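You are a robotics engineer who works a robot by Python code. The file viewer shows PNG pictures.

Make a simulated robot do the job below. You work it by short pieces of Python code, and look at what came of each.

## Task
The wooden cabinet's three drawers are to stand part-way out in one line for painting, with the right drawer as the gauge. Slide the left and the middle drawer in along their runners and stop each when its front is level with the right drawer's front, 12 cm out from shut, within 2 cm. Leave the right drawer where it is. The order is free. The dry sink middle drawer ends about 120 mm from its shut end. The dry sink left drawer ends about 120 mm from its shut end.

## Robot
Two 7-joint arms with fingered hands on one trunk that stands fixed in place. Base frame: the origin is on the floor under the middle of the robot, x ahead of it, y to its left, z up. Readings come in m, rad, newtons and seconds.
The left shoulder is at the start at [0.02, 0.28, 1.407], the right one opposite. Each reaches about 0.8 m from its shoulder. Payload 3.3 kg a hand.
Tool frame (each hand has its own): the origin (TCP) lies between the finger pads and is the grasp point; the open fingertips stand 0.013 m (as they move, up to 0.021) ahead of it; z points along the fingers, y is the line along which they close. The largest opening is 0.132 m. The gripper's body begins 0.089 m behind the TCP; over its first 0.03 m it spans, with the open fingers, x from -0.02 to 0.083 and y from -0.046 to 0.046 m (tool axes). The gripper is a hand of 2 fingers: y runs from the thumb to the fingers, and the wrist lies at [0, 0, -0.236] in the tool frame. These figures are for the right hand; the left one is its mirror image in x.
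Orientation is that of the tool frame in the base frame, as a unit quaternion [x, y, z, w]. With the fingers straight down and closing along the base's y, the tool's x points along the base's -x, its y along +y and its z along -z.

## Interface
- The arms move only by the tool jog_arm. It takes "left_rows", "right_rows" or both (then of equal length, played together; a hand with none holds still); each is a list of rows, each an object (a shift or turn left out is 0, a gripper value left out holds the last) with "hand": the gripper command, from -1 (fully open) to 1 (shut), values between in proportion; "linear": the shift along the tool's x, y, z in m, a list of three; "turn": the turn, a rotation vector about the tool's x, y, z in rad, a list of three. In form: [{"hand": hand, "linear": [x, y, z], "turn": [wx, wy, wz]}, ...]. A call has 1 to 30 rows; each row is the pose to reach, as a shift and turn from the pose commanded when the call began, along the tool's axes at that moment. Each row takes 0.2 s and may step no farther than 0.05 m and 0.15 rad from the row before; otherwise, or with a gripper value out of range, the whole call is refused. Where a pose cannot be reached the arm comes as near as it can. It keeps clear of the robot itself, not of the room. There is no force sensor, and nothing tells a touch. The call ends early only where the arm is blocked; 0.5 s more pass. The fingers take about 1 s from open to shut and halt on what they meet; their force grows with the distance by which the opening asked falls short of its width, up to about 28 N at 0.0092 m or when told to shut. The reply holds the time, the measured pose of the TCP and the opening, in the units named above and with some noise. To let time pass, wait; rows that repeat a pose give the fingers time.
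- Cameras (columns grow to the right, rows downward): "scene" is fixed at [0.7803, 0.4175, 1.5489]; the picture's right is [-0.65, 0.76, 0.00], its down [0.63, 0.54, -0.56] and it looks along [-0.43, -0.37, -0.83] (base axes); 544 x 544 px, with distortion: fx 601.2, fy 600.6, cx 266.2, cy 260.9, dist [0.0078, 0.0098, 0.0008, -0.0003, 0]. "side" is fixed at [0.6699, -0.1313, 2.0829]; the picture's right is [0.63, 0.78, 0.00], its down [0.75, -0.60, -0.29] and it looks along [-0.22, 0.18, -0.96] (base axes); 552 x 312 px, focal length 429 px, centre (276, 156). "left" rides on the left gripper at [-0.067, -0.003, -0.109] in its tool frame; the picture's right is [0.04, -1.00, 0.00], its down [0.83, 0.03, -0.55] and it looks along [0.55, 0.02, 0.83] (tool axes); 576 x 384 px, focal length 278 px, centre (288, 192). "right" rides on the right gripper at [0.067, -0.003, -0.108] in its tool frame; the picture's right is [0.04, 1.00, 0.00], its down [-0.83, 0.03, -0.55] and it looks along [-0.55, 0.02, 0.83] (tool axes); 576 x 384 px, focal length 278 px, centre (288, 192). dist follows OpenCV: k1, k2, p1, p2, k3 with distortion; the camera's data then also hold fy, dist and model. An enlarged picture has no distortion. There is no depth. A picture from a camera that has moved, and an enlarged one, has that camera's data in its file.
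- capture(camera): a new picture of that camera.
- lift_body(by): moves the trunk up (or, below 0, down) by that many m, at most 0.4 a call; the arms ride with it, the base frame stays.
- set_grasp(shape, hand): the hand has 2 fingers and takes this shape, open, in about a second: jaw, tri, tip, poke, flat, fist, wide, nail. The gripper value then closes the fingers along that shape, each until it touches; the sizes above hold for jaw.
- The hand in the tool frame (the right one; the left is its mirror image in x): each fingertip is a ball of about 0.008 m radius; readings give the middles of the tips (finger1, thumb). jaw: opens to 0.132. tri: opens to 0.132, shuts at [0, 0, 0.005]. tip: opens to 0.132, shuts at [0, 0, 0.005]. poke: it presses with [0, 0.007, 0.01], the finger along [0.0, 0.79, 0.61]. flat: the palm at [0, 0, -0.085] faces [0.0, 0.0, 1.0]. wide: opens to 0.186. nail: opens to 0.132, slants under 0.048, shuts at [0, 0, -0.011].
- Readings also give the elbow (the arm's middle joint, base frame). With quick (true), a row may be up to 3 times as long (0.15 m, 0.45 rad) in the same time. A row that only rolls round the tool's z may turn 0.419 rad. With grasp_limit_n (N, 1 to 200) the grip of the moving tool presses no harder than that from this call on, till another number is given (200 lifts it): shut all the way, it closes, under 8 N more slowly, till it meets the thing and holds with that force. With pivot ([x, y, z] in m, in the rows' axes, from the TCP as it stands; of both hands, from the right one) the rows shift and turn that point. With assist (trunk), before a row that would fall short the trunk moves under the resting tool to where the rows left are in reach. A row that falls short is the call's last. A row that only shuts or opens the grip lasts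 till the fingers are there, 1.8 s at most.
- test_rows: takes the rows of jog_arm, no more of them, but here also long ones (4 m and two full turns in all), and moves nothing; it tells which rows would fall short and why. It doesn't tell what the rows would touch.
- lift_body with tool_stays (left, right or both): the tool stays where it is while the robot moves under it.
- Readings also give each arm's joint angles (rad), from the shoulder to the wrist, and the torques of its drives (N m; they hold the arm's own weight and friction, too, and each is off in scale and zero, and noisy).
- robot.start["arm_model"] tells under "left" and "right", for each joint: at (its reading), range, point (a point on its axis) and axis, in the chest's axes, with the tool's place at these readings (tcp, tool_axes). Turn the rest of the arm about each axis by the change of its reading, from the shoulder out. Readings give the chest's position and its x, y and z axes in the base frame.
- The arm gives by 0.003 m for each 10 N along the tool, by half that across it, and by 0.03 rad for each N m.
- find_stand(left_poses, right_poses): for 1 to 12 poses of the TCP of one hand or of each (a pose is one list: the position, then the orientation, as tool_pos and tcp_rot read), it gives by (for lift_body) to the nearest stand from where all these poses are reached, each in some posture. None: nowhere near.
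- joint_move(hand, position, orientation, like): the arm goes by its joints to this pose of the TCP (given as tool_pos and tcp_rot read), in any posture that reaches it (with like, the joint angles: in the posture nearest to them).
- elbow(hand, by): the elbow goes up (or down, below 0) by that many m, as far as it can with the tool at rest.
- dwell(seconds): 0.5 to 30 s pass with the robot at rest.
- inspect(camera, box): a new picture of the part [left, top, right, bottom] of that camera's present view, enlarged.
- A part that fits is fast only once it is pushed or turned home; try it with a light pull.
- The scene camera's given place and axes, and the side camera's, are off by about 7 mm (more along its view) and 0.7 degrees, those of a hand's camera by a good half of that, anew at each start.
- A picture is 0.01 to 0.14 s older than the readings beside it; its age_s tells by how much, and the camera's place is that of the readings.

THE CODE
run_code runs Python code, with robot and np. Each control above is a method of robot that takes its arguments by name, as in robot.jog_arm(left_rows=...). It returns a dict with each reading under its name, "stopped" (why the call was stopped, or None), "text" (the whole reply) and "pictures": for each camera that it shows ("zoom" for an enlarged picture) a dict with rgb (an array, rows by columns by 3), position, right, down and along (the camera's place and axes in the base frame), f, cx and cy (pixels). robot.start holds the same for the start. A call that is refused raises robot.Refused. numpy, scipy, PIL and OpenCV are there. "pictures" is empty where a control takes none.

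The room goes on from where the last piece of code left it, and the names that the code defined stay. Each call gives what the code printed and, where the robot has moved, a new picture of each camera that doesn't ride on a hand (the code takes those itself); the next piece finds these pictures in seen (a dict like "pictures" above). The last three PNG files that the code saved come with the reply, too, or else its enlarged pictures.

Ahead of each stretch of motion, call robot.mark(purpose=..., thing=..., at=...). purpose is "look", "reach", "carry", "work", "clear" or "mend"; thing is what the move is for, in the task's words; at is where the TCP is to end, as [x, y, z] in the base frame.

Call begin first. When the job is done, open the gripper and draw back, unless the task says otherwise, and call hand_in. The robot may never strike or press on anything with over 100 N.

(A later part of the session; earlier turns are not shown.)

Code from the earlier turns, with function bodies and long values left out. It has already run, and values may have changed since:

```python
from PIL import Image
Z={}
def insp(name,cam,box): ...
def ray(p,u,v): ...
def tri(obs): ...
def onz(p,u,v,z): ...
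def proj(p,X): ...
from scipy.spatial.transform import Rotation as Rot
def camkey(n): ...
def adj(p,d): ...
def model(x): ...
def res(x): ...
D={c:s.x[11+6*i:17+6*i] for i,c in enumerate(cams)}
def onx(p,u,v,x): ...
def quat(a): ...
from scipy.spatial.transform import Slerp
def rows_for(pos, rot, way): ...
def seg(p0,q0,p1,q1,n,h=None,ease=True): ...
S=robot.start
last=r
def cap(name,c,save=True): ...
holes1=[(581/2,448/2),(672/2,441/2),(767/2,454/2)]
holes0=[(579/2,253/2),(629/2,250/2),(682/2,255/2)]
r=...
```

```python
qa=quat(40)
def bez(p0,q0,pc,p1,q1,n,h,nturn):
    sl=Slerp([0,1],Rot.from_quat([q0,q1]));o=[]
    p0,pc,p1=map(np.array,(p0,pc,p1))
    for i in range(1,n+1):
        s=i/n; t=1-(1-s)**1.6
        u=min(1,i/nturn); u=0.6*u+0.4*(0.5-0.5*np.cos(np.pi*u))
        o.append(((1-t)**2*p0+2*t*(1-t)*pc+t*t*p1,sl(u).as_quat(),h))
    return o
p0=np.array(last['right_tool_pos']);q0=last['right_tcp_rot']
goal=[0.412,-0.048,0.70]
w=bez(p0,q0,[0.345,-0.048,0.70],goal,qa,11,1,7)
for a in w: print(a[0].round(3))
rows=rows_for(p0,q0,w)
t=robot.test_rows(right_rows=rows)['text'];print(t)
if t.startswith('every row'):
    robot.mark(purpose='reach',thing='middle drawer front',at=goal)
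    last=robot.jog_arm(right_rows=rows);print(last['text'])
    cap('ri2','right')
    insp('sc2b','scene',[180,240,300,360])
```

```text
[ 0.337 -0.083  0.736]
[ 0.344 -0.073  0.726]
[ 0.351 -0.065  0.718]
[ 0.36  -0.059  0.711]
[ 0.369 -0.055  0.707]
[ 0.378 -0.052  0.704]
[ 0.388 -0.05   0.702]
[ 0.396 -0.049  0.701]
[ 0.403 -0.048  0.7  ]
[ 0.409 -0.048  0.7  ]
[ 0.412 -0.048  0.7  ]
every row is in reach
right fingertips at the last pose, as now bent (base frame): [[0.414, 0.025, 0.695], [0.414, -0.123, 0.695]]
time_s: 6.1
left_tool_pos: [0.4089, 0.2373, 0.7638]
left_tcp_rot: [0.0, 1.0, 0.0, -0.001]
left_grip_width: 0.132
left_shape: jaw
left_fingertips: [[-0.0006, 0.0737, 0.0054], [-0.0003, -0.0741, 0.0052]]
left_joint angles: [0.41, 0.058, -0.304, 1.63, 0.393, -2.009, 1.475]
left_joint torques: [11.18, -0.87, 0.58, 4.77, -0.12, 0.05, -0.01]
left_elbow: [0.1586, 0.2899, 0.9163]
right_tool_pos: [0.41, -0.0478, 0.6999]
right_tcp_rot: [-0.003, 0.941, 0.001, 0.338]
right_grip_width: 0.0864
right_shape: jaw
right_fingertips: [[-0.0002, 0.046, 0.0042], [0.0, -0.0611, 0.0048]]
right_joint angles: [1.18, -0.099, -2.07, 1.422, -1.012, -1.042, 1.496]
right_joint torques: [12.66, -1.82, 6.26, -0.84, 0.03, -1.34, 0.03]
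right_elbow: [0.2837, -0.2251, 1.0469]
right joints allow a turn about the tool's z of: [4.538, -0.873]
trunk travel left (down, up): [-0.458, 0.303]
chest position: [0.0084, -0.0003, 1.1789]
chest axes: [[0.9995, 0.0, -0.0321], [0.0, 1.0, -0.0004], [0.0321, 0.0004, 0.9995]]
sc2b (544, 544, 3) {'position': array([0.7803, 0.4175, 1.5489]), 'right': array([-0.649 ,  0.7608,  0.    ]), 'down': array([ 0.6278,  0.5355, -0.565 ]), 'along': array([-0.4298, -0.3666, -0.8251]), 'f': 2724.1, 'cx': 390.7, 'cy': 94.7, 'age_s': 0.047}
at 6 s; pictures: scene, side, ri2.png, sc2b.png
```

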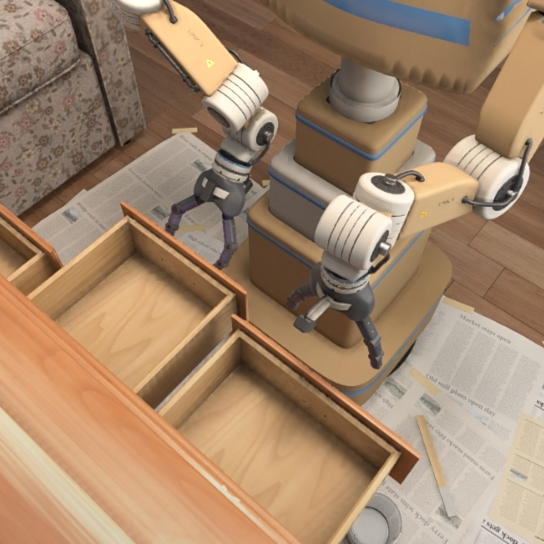

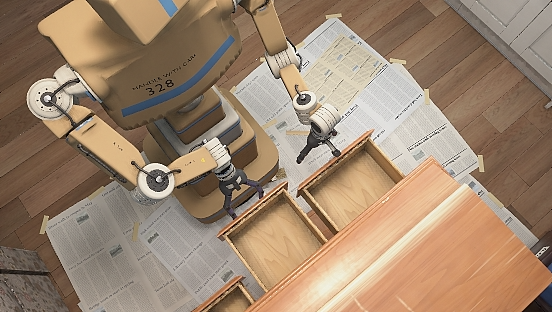

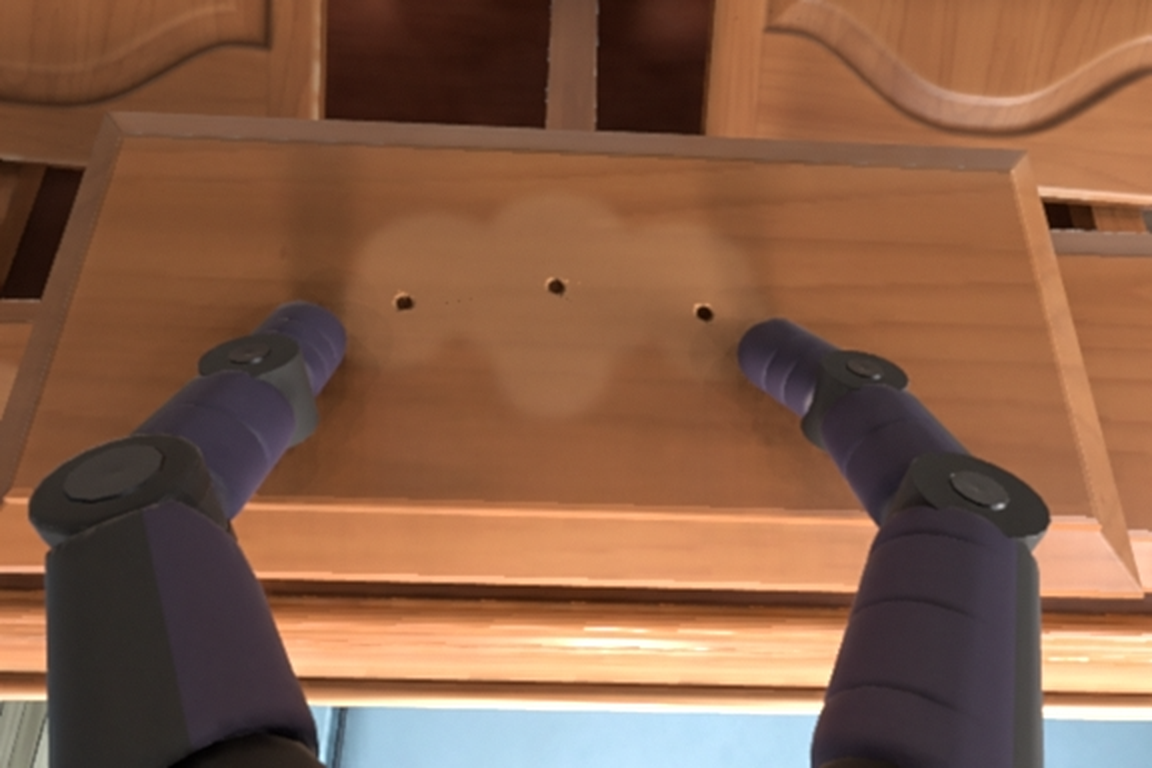

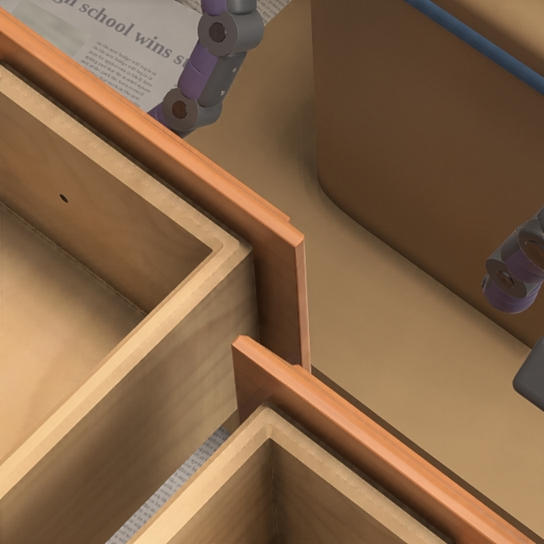

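```python
zt=0.751
sc=lambda n: adj(Z[n],D['scene'])
a=onz(sc('sc2'),314,226,zt);b=onz(sc('sc2b'),296,245,zt);Rr=onz(sc('sc1'),162,261,zt);Lr=onz(sc('sc2b'),232,344,zt)
print(a,b,b-a,Rr,Lr)
for h,yz in zip([(404/2,301/2),(556/2,286/2),(704/2,312/2)],[(-0.0902,0.678),(-0.0513,0.6725),(-0.0111,0.678)]):
    print([onx(Z['ri2'],*h,x) for x in (0.42,0.425,0.43)])
p0=np.array(last['right_tool_pos']);q0=last['right_tcp_rot']
print(Rot.from_quat(q0).apply(np.array(last['right_fingertips']))+p0)
```

```text
[0.4277 0.0907 0.751 ] [0.4373 0.091  0.751 ] [0.0096 0.0003 0.    ] [ 0.5791 -0.1996  0.751 ] [0.4796 0.0999 0.751 ]
[array([ 0.42  , -0.0921,  0.6827]), array([ 0.425 , -0.0937,  0.6805]), array([ 0.43  , -0.0953,  0.6782])]
[array([ 0.42  , -0.0542,  0.6769]), array([ 0.425 , -0.0543,  0.6744]), array([ 0.43  , -0.0544,  0.6719])]
[array([ 0.42  , -0.0163,  0.6826]), array([ 0.425 , -0.0149,  0.6803]), array([ 0.43  , -0.0136,  0.678 ])]
[[ 0.41253577 -0.0017835   0.69678045]
 [ 0.41344051 -0.10888     0.69620597]]
at 6 s; pictures: none, as the robot has not moved
```

```python
c0=np.array([0.412,-0.048,0.70]);c1=np.array([0.552,-0.048,0.70])
def push(c0,c1,q,n):
    o=[]
    for i in range(1,n+1):
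        t=i/n;t=0.25*t+0.75*(0.5-0.5*np.cos(np.pi*t))
        o.append((c0*(1-t)+c1*t,q,None))
    return o
rows=rows_for(c0,qa,push(c0,c1,qa,15))
t=robot.test_rows(right_rows=rows)['text'];print(t)
if t.startswith('every row'):
    robot.mark(purpose='work',thing='middle drawer',at=list(c1))
    last=robot.jog_arm(right_rows=rows);print(last['text'])
    cap('ri3','right')
    insp('sc4','scene',[20,210,210,400])
    insp('si4','side',[215,200,350,300])
```

```text
every row is in reach
right fingertips at the last pose, as now bent (base frame): [[0.554, -0.002, 0.695], [0.554, -0.109, 0.695]]
time_s: 9.4
left_tool_pos: [0.4088, 0.2373, 0.7636]
left_tcp_rot: [0.0, 1.0, 0.0, -0.001]
left_grip_width: 0.132
left_shape: jaw
left_fingertips: [[-0.0006, 0.0737, 0.0054], [-0.0003, -0.0741, 0.0052]]
left_joint angles: [0.41, 0.058, -0.304, 1.632, 0.393, -2.011, 1.477]
left_joint torques: [11.15, -1.03, 0.68, 4.68, -0.14, 0.04, -0.02]
left_elbow: [0.16, 0.2906, 0.916]
right_tool_pos: [0.5502, -0.0463, 0.6993]
right_tcp_rot: [-0.002, 0.94, 0.001, 0.342]
right_grip_width: 0.0
right_shape: jaw
right_fingertips: [[-0.0001, 0.0036, 0.0041], [-0.0003, -0.0062, 0.0037]]
right_joint angles: [1.206, -0.185, -2.098, 0.787, -0.611, -0.586, 0.969]
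right_joint torques: [13.67, -2.01, 5.34, -1.53, 0.91, -0.84, 0.1]
right_elbow: [0.2791, -0.204, 1.0554]
right joints allow a turn about the tool's z of: [3.316, -0.698]
trunk travel left (down, up): [-0.458, 0.303]
chest position: [0.0086, -0.0003, 1.1787]
chest axes: [[0.9995, 0.0, -0.0323], [0.0, 1.0, -0.0004], [0.0323, 0.0004, 0.9995]]
sc4 (544, 544, 3) {'position': array([0.7803, 0.4175, 1.5489]), 'right': array([-0.649 ,  0.7608,  0.    ]), 'down': array([ 0.6278,  0.5355, -0.565 ]), 'along': array([-0.4298, -0.3666, -0.8251]), 'f': 1721.2, 'cx': 704.0, 'cy': 145.7, 'age_s': 0.026}
si4 (312, 552, 3) {'position': array([ 0.6699, -0.1313,  2.0829]), 'right': array([0.6258, 0.7799, 0.    ]), 'down': array([ 0.7471, -0.5995, -0.2872]), 'along': array([-0.224 ,  0.1798, -0.9579]), 'f': 1337.3, 'cx': 255.7, 'cy': -137.3, 'age_s': 0.019}
at 9 s; pictures: scene, side, ri3.png, sc4.png, si4.png
```

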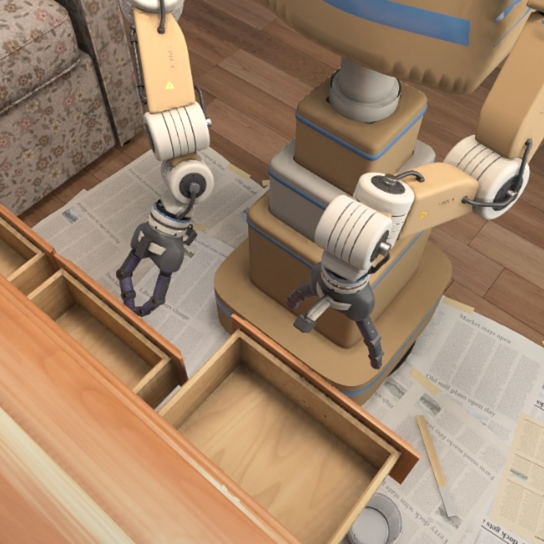

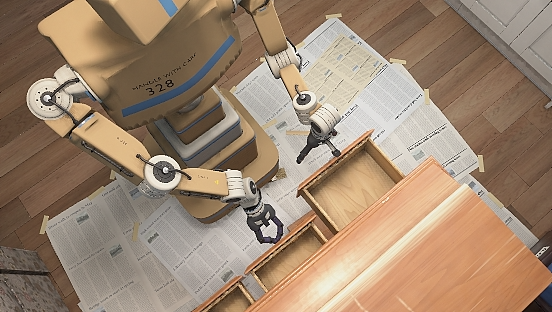

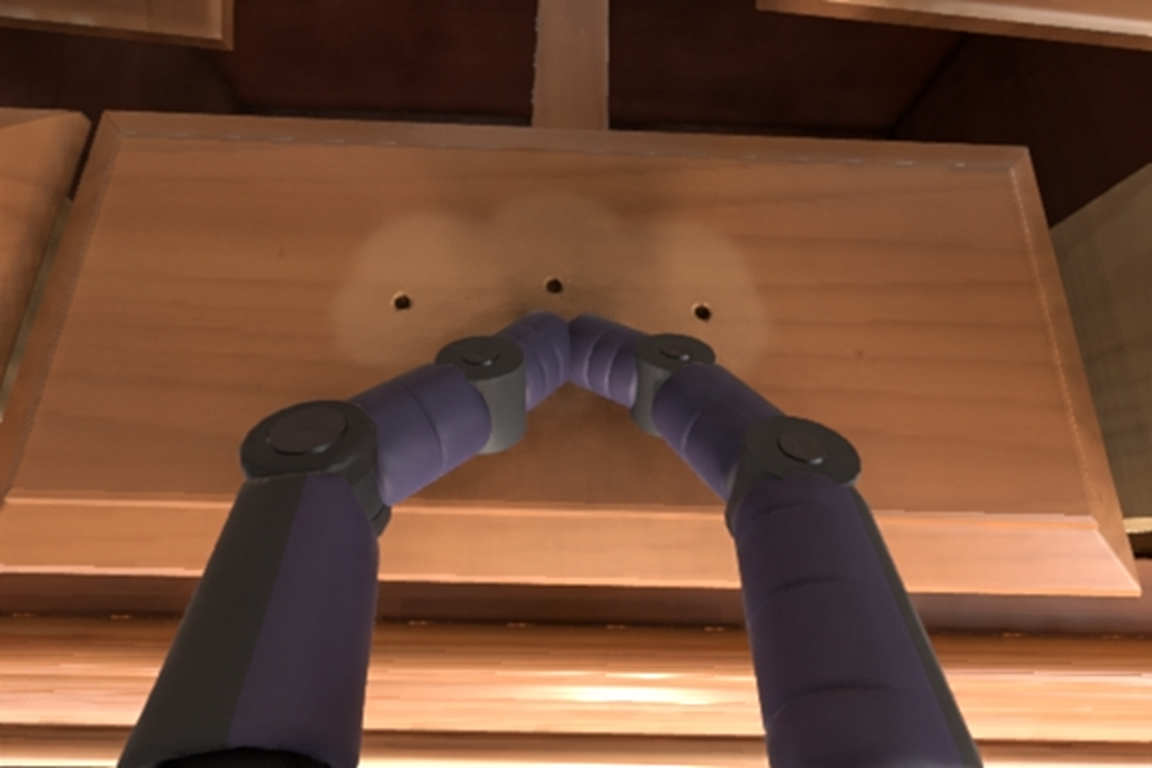

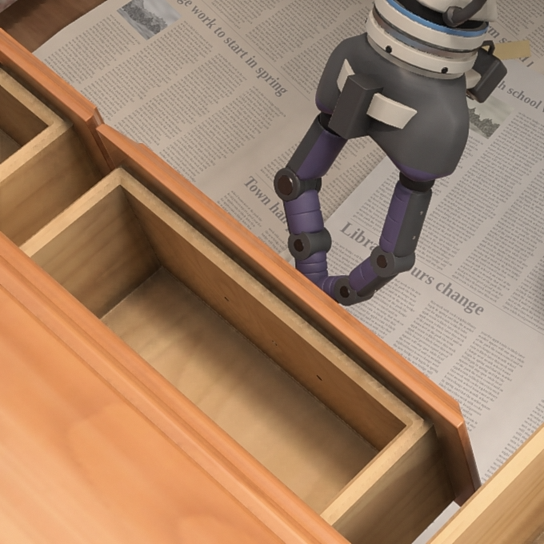

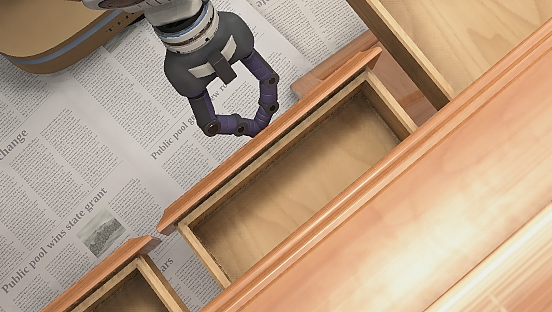

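```python
si=lambda n: adj(Z[n],D['side'])
print('scene M_r',onz(sc('sc4'),96,129,zt),'R_l',onz(sc('sc4'),88,119,zt),'M_l',onz(sc('sc4'),457,430,zt))
print('side M_r',onz(si('si4'),159,232,zt),'R_l',onz(si('si4'),153,239,zt),'M_l',onz(si('si4'),381,52,zt),'L_r',onz(si('si2'),271,138,zt),'L_l',onz(si('si3'),205,68,zt))
p0=np.array(last['left_tool_pos']);q0=last['left_tcp_rot']
goalL=[0.455,0.264,0.70]
w=bez(p0,q0,[0.405,0.264,0.70],goalL,qa,11,1,7)
for a in w: print(a[0].round(3))
print(robot.test_rows(left_rows=rows_for(p0,q0,w+push(np.array(goalL),np.array([0.553,0.264,0.70]),qa,11)))['text'])
```

```text
scene M_r [ 0.5804 -0.1906  0.751 ] R_l [ 0.579  -0.1994  0.751 ] M_l [0.5804 0.0921 0.751 ]
side M_r [ 0.5794 -0.1879  0.751 ] R_l [ 0.5809 -0.1963  0.751 ] M_l [0.5795 0.0911 0.751 ] L_r [0.4791 0.1025 0.751 ] L_l [0.4784 0.4286 0.751 ]
[0.409 0.244 0.747]
[0.411 0.25  0.733]
[0.414 0.254 0.723]
[0.419 0.258 0.715]
[0.425 0.26  0.709]
[0.431 0.262 0.705]
[0.437 0.263 0.702]
[0.443 0.264 0.701]
[0.449 0.264 0.7  ]
[0.453 0.264 0.7  ]
[0.455 0.264 0.7  ]
every row is in reach
left fingertips at the last pose, as now bent (base frame): [[0.555, 0.337, 0.695], [0.555, 0.188, 0.695]]
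at 9 s; pictures: scene, side
```

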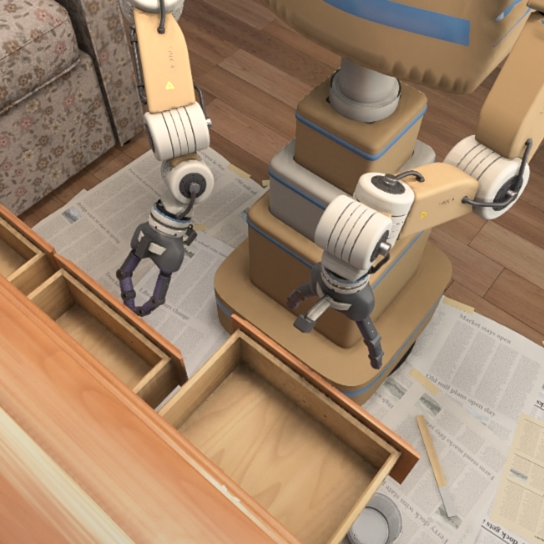

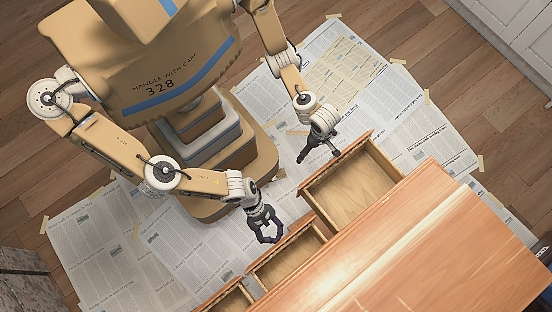

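```python
c0=np.array([0.552,-0.048,0.70]);back=np.array([0.42,-0.09,0.77])
w=[]
n=6
for i in range(1,n+1):
    s_=i/n;t=0.4*s_+0.6*(0.5-0.5*np.cos(np.pi*s_))
    pc=np.array([0.48,-0.055,0.715])
    w.append(((1-t)**2*c0+2*t*(1-t)*pc+t*t*back,qa,None if i<2 else -1))
rows=rows_for(c0,qa,w)
t=robot.test_rows(right_rows=rows)['text'];print(t)
if t.startswith('every row'):
    robot.mark(purpose='clear',thing='middle drawer',at=list(back))
    last=robot.jog_arm(right_rows=rows);print(last['stopped'],last['right_tool_pos'],last['right_grip_width'],last['time_s'])
    p0=np.array(last['left_tool_pos']);q0=last['left_tcp_rot']
    goalL=np.array([0.442,0.264,0.70])
    w=bez(p0,q0,[0.41,0.264,0.70],goalL,qa,8,1,7)
    rows=rows_for(p0,q0,w)
    t=robot.test_rows(left_rows=rows)['text'];print(t)
    if t.startswith('every row') and not last['stopped']:
        robot.mark(purpose='reach',thing='left drawer front',at=list(goalL))
        last=robot.jog_arm(left_rows=rows);print(last['text'])
        cap('le2','left')
        insp('sc5','scene',[210,290,430,510])
```

```text
every row is in reach
right fingertips at the last pose, as now bent (base frame): [[0.421, -0.088, 0.766], [0.421, -0.097, 0.766]]
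None [0.4201, -0.091, 0.7678] 0.1317 11.8
every row is in reach
left fingertips at the last pose, as now bent (base frame): [[0.444, 0.337, 0.695], [0.444, 0.188, 0.695]]
time_s: 14.7
left_tool_pos: [0.4416, 0.2633, 0.6991]
left_tcp_rot: [0.001, 0.94, -0.001, 0.341]
left_grip_width: 0.0743
left_shape: jaw
left_fingertips: [[0.0001, 0.0381, 0.0043], [-0.0003, -0.0606, 0.0047]]
left_joint angles: [-0.087, -0.185, 0.077, 1.782, 0.115, -0.949, 1.288]
left_joint torques: [5.8, -2.0, -1.51, 5.49, -0.36, 0.51, -0.03]
left_elbow: [0.0193, 0.2288, 0.8899]
right_tool_pos: [0.4201, -0.0904, 0.7684]
right_tcp_rot: [-0.001, 0.94, 0.001, 0.342]
right_grip_width: 0.1317
right_shape: jaw
right_fingertips: [[-0.0009, 0.0733, 0.0053], [-0.0004, -0.0754, 0.0048]]
right_joint angles: [1.244, 0.082, -1.831, 1.717, -1.417, -1.091, 1.693]
right_joint torques: [11.08, -1.97, 6.9, 0.97, -0.03, -0.53, 0.09]
right_elbow: [0.2984, -0.2796, 1.0657]
left joints allow a turn about the tool's z of: [6.283, 0.0]
trunk travel left (down, up): [-0.458, 0.303]
chest position: [0.0077, -0.0004, 1.1779]
chest axes: [[0.9995, 0.0, -0.0324], [0.0, 1.0, -0.0002], [0.0324, 0.0002, 0.9995]]
sc5 (544, 544, 3) {'position': array([0.7803, 0.4175, 1.5489]), 'right': array([-0.649 ,  0.7608,  0.    ]), 'down': array([ 0.6278,  0.5355, -0.565 ]), 'along': array([-0.4298, -0.3666, -0.8251]), 'f': 1487.0, 'cx': 138.9, 'cy': -71.6, 'age_s': 0.047}
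at 15 s; pictures: scene, side, le2.png, sc5.png
```

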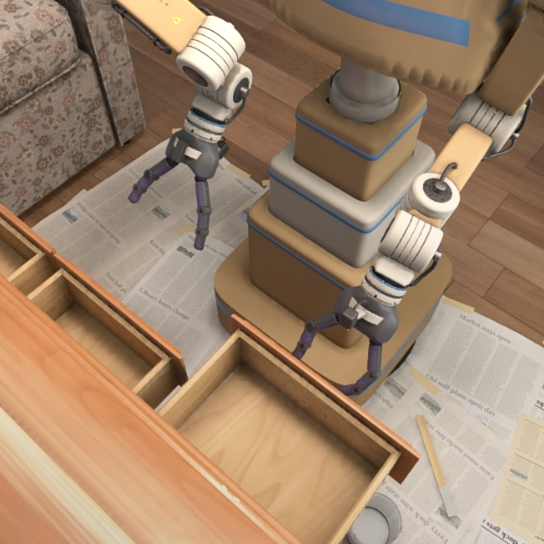

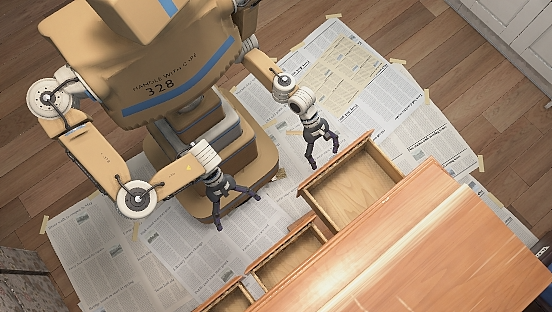

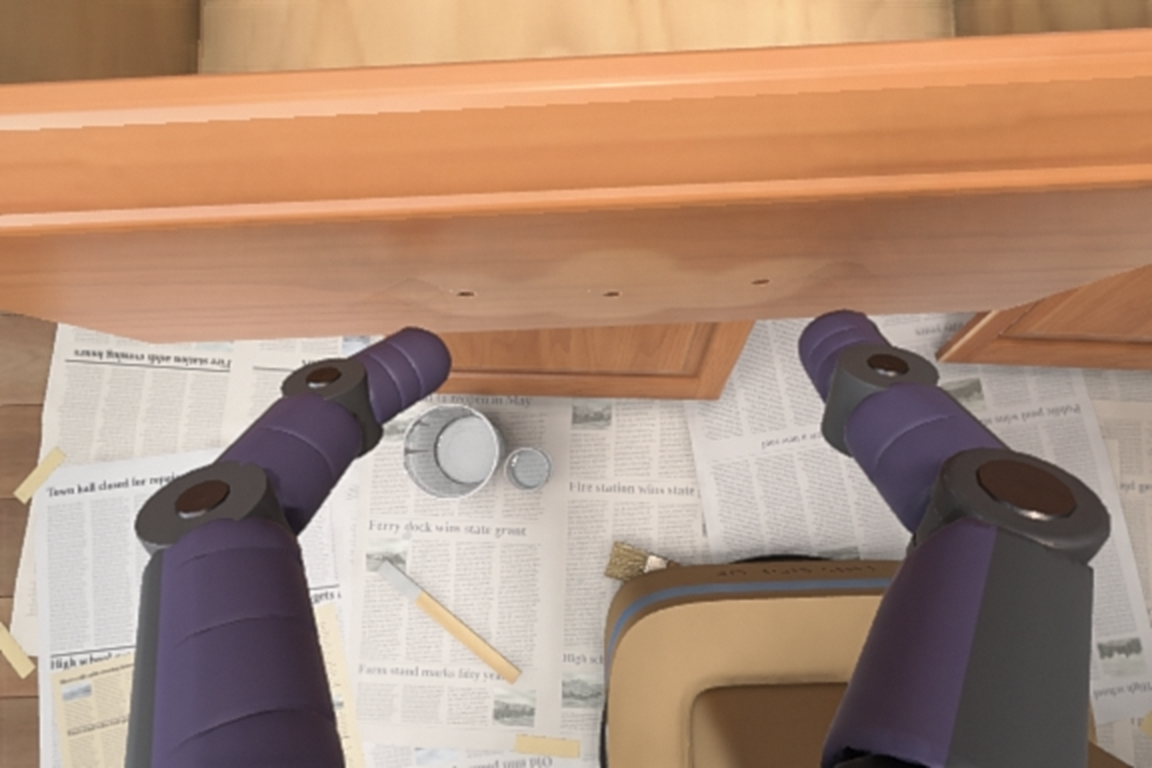

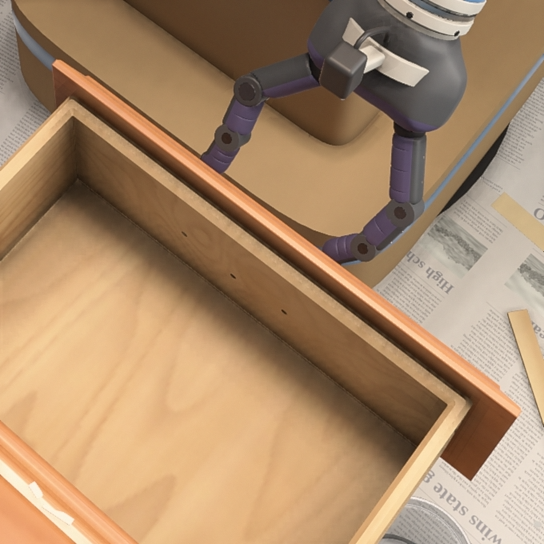

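```python
print('L now',onz(sc('sc5'),54,66,zt),onz(sc('sc5'),517,417,zt))
print([onz(Z['le2'],u/2,v/2,0.677) for u,v in ((465,294),(611,294),(760,282))])
c0=goalL.copy();c1=np.array([0.551,0.264,0.70])
rows=rows_for(c0,qa,push(c0,c1,qa,14))
t=robot.test_rows(left_rows=rows)['text'];print(t)
if t.startswith('every row'):
    robot.mark(purpose='work',thing='left drawer',at=list(c1))
    last=robot.jog_arm(left_rows=rows);print(last['text'])
    insp('sc6','scene',[140,320,380,544])
    insp('si6','side',[280,150,420,240])
    insp('sc7','scene',[140,320,230,410])
```

```text
L now [0.4797 0.1014 0.751 ] [0.4783 0.4279 0.751 ]
[array([0.4666, 0.2927, 0.677 ]), array([0.4649, 0.2525, 0.677 ]), array([0.4666, 0.2119, 0.677 ])]
every row is in reach
left fingertips at the last pose, as now bent (base frame): [[0.553, 0.266, 0.695], [0.553, 0.223, 0.695]]
time_s: 20.5
left_tool_pos: [0.5478, 0.2617, 0.6979]
left_tcp_rot: [0.001, 0.941, 0.0, 0.339]
left_grip_width: 0.0
left_shape: jaw
left_fingertips: [[-0.0004, 0.003, 0.0053], [-0.0005, -0.0064, 0.0044]]
left_joint angles: [0.293, -0.152, 0.11, 1.337, 0.141, -0.887, 1.295]
left_joint torques: [13.19, -0.63, -1.36, 6.5, -0.45, 1.42, 0.03]
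left_elbow: [0.1287, 0.2371, 0.9027]
right_tool_pos: [0.4201, -0.0904, 0.7684]
right_tcp_rot: [-0.001, 0.94, 0.001, 0.342]
right_grip_width: 0.1317
right_shape: jaw
right_fingertips: [[-0.0009, 0.0733, 0.0053], [-0.0004, -0.0754, 0.0048]]
right_joint angles: [1.244, 0.082, -1.831, 1.719, -1.419, -1.091, 1.693]
right_joint torques: [10.83, -1.74, 6.79, 0.87, -0.05, -0.55, 0.1]
right_elbow: [0.2984, -0.2796, 1.0657]
left joints allow a turn about the tool's z of: [6.283, 0.0]
trunk travel left (down, up): [-0.458, 0.303]
chest position: [0.0079, -0.0004, 1.1779]
chest axes: [[0.9995, 0.0, -0.0326], [0.0, 1.0, -0.0002], [0.0326, 0.0002, 0.9995]]
sc6 (544, 544, 3) {'position': array([0.7803, 0.4175, 1.5489]), 'right': array([-0.649 ,  0.7608,  0.    ]), 'down': array([ 0.6278,  0.5355, -0.565 ]), 'along': array([-0.4298, -0.3666, -0.8251]), 'f': 1363.9, 'cx': 285.9, 'cy': -99.2, 'age_s': 0.046}
si6 (312, 552, 3) {'position': array([ 0.6699, -0.1313,  2.0829]), 'right': array([0.6258, 0.7799, 0.    ]), 'down': array([ 0.7471, -0.5995, -0.2872]), 'along': array([-0.224 ,  0.1798, -0.9579]), 'f': 1485.8, 'cx': 19.5, 'cy': 20.8, 'age_s': 0.039}
sc7 (544, 544, 3) {'position': array([0.7803, 0.4175, 1.5489]), 'right': array([-0.649 ,  0.7608,  0.    ]), 'down': array([ 0.6278,  0.5355, -0.565 ]), 'along': array([-0.4298, -0.3666, -0.8251]), 'f': 3635.4, 'cx': 762.5, 'cy': -357.5, 'age_s': 0.046}
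at 21 s; pictures: scene, side, sc6.png, si6.png, sc7.png
```

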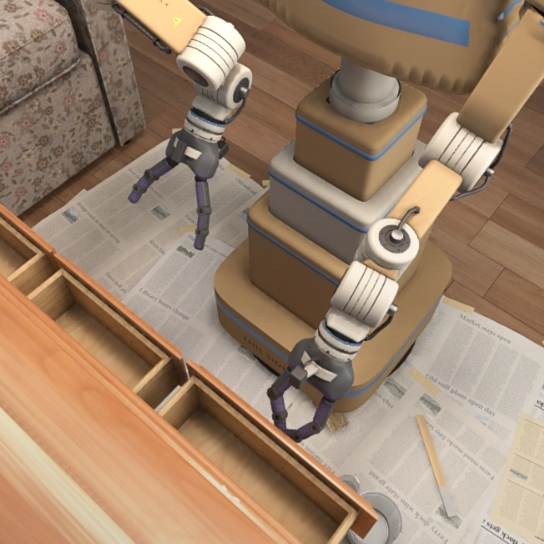

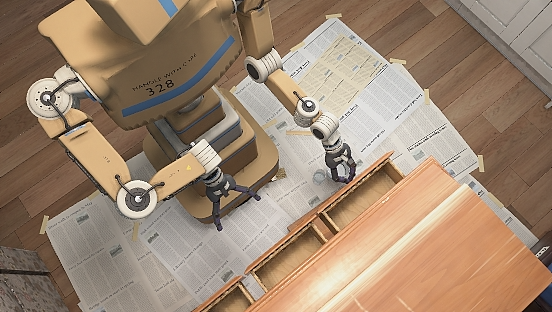

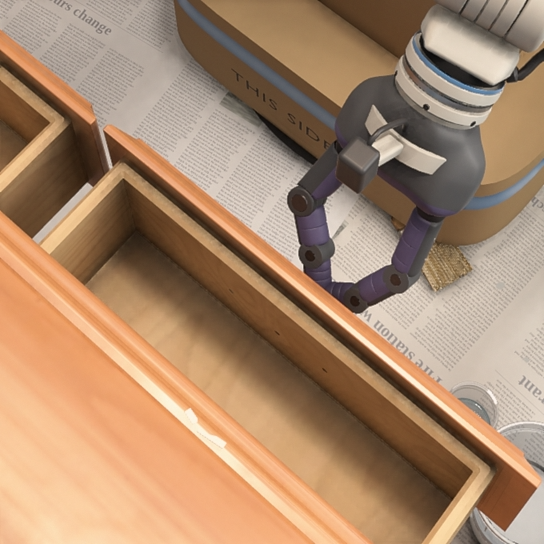

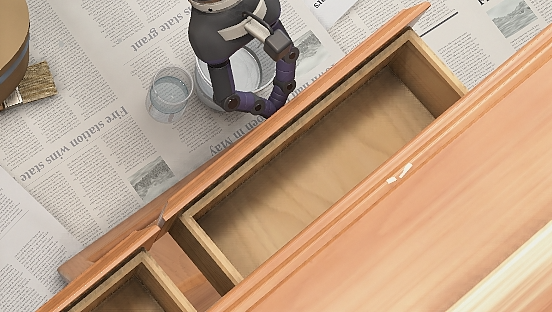

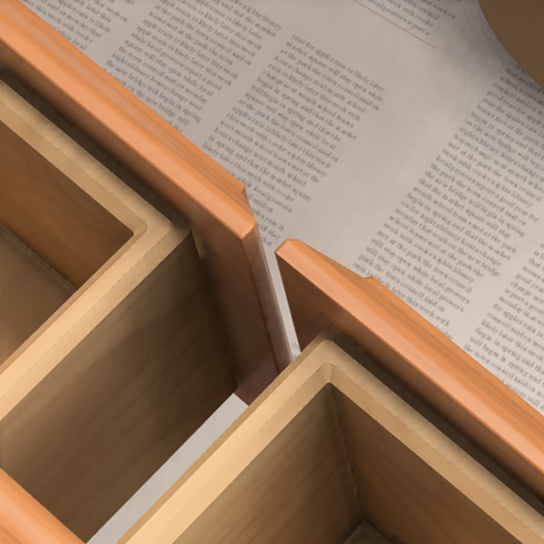

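```python
print('scene M_l',onz(sc('sc7'),243,237,zt),'L_r',onz(sc('sc7'),276,252,zt),'L_l',onz(sc('sc6'),536,487,zt))
print('side L_l',onz(si('si6'),430,5,zt),'M_l',onz(si('si6'),159,231,zt))
```

```text
scene M_l [0.5789 0.0914 0.751 ] L_r [0.5766 0.1001 0.751 ] L_l [0.5757 0.4274 0.751 ]
side L_l [0.5752 0.4281 0.751 ] M_l [0.5796 0.0914 0.751 ]
at 21 s; pictures: none, as the robot has not moved
```

```python
c0=np.array([0.551,0.264,0.70]);back=np.array([0.43,0.264,0.77])
w=[];n=6
for i in range(1,n+1):
    s_=i/n;t=0.4*s_+0.6*(0.5-0.5*np.cos(np.pi*s_))
    pc=np.array([0.485,0.264,0.715])
    w.append(((1-t)**2*c0+2*t*(1-t)*pc+t*t*back,qa,None if i<2 else -1))
rows=rows_for(c0,qa,w)
t=robot.test_rows(left_rows=rows)['text'];print(t)
if t.startswith('every row'):
    robot.mark(purpose='clear',thing='left drawer',at=list(back))
    last=robot.jog_arm(left_rows=rows);print(last['stopped'],last['left_tool_pos'],last['left_grip_width'],last['time_s'])
    insp('sc8','scene',[0,170,170,340])
    insp('sc9','scene',[140,320,230,410])
    insp('si9','side',[180,130,460,312])
```

```text
every row is in reach
left fingertips at the last pose, as now bent (base frame): [[0.432, 0.266, 0.765], [0.431, 0.257, 0.765]]
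None [0.4282, 0.2638, 0.77] 0.1318 22.2
sc8 (544, 544, 3) {'position': array([0.7803, 0.4175, 1.5489]), 'right': array([-0.649 ,  0.7608,  0.    ]), 'down': array([ 0.6278,  0.5355, -0.565 ]), 'along': array([-0.4298, -0.3666, -0.8251]), 'f': 1922.9, 'cx': 850.5, 'cy': 290.9, 'age_s': 0.027}
sc9 (544, 544, 3) {'position': array([0.7803, 0.4175, 1.5489]), 'right': array([-0.649 ,  0.7608,  0.    ]), 'down': array([ 0.6278,  0.5355, -0.565 ]), 'along': array([-0.4298, -0.3666, -0.8251]), 'f': 3635.4, 'cx': 762.5, 'cy': -357.5, 'age_s': 0.027}
si9 (312, 552, 3) {'position': array([ 0.6699, -0.1313,  2.0829]), 'right': array([0.6258, 0.7799, 0.    ]), 'down': array([ 0.7471, -0.5995, -0.2872]), 'along': array([-0.224 ,  0.1798, -0.9579]), 'f': 734.8, 'cx': 200.6, 'cy': 44.6, 'age_s': 0.02}
at 22 s; pictures: scene, side, sc8.png, sc9.png, si9.png
```

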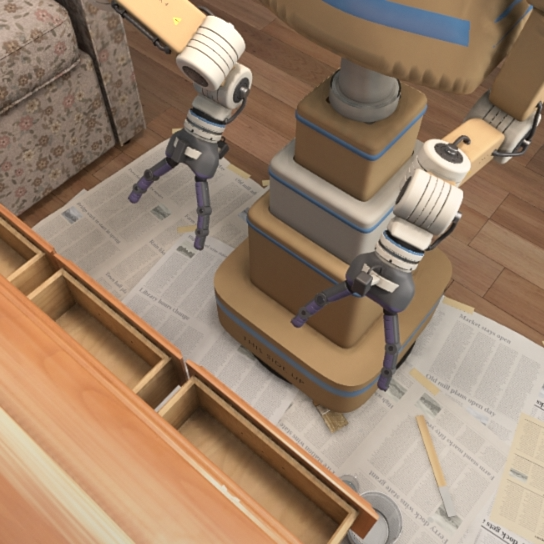

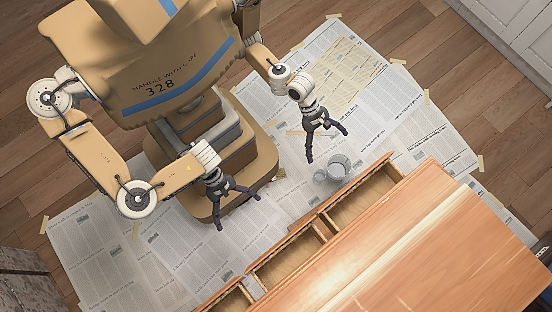

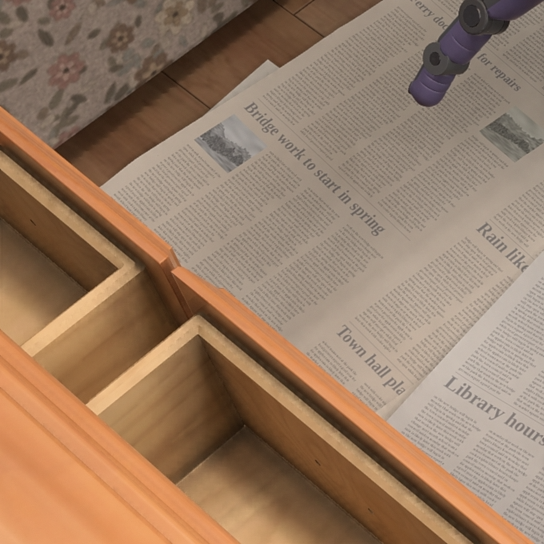

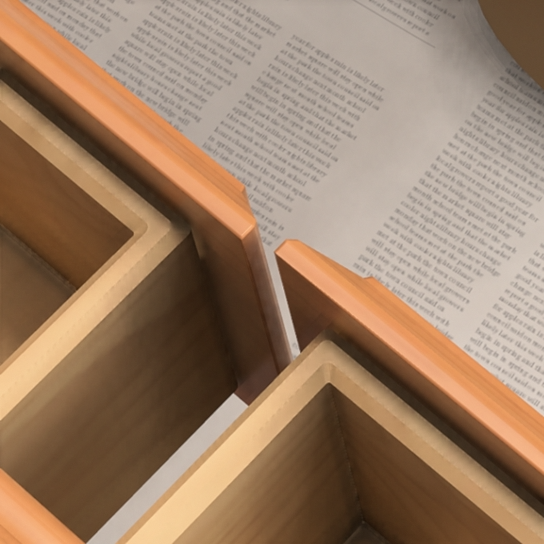

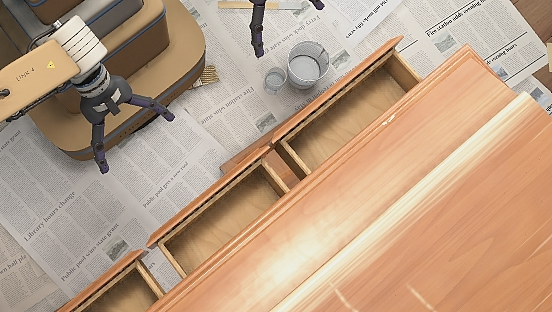

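Request:
hand_in()

```text
Handed in.
```

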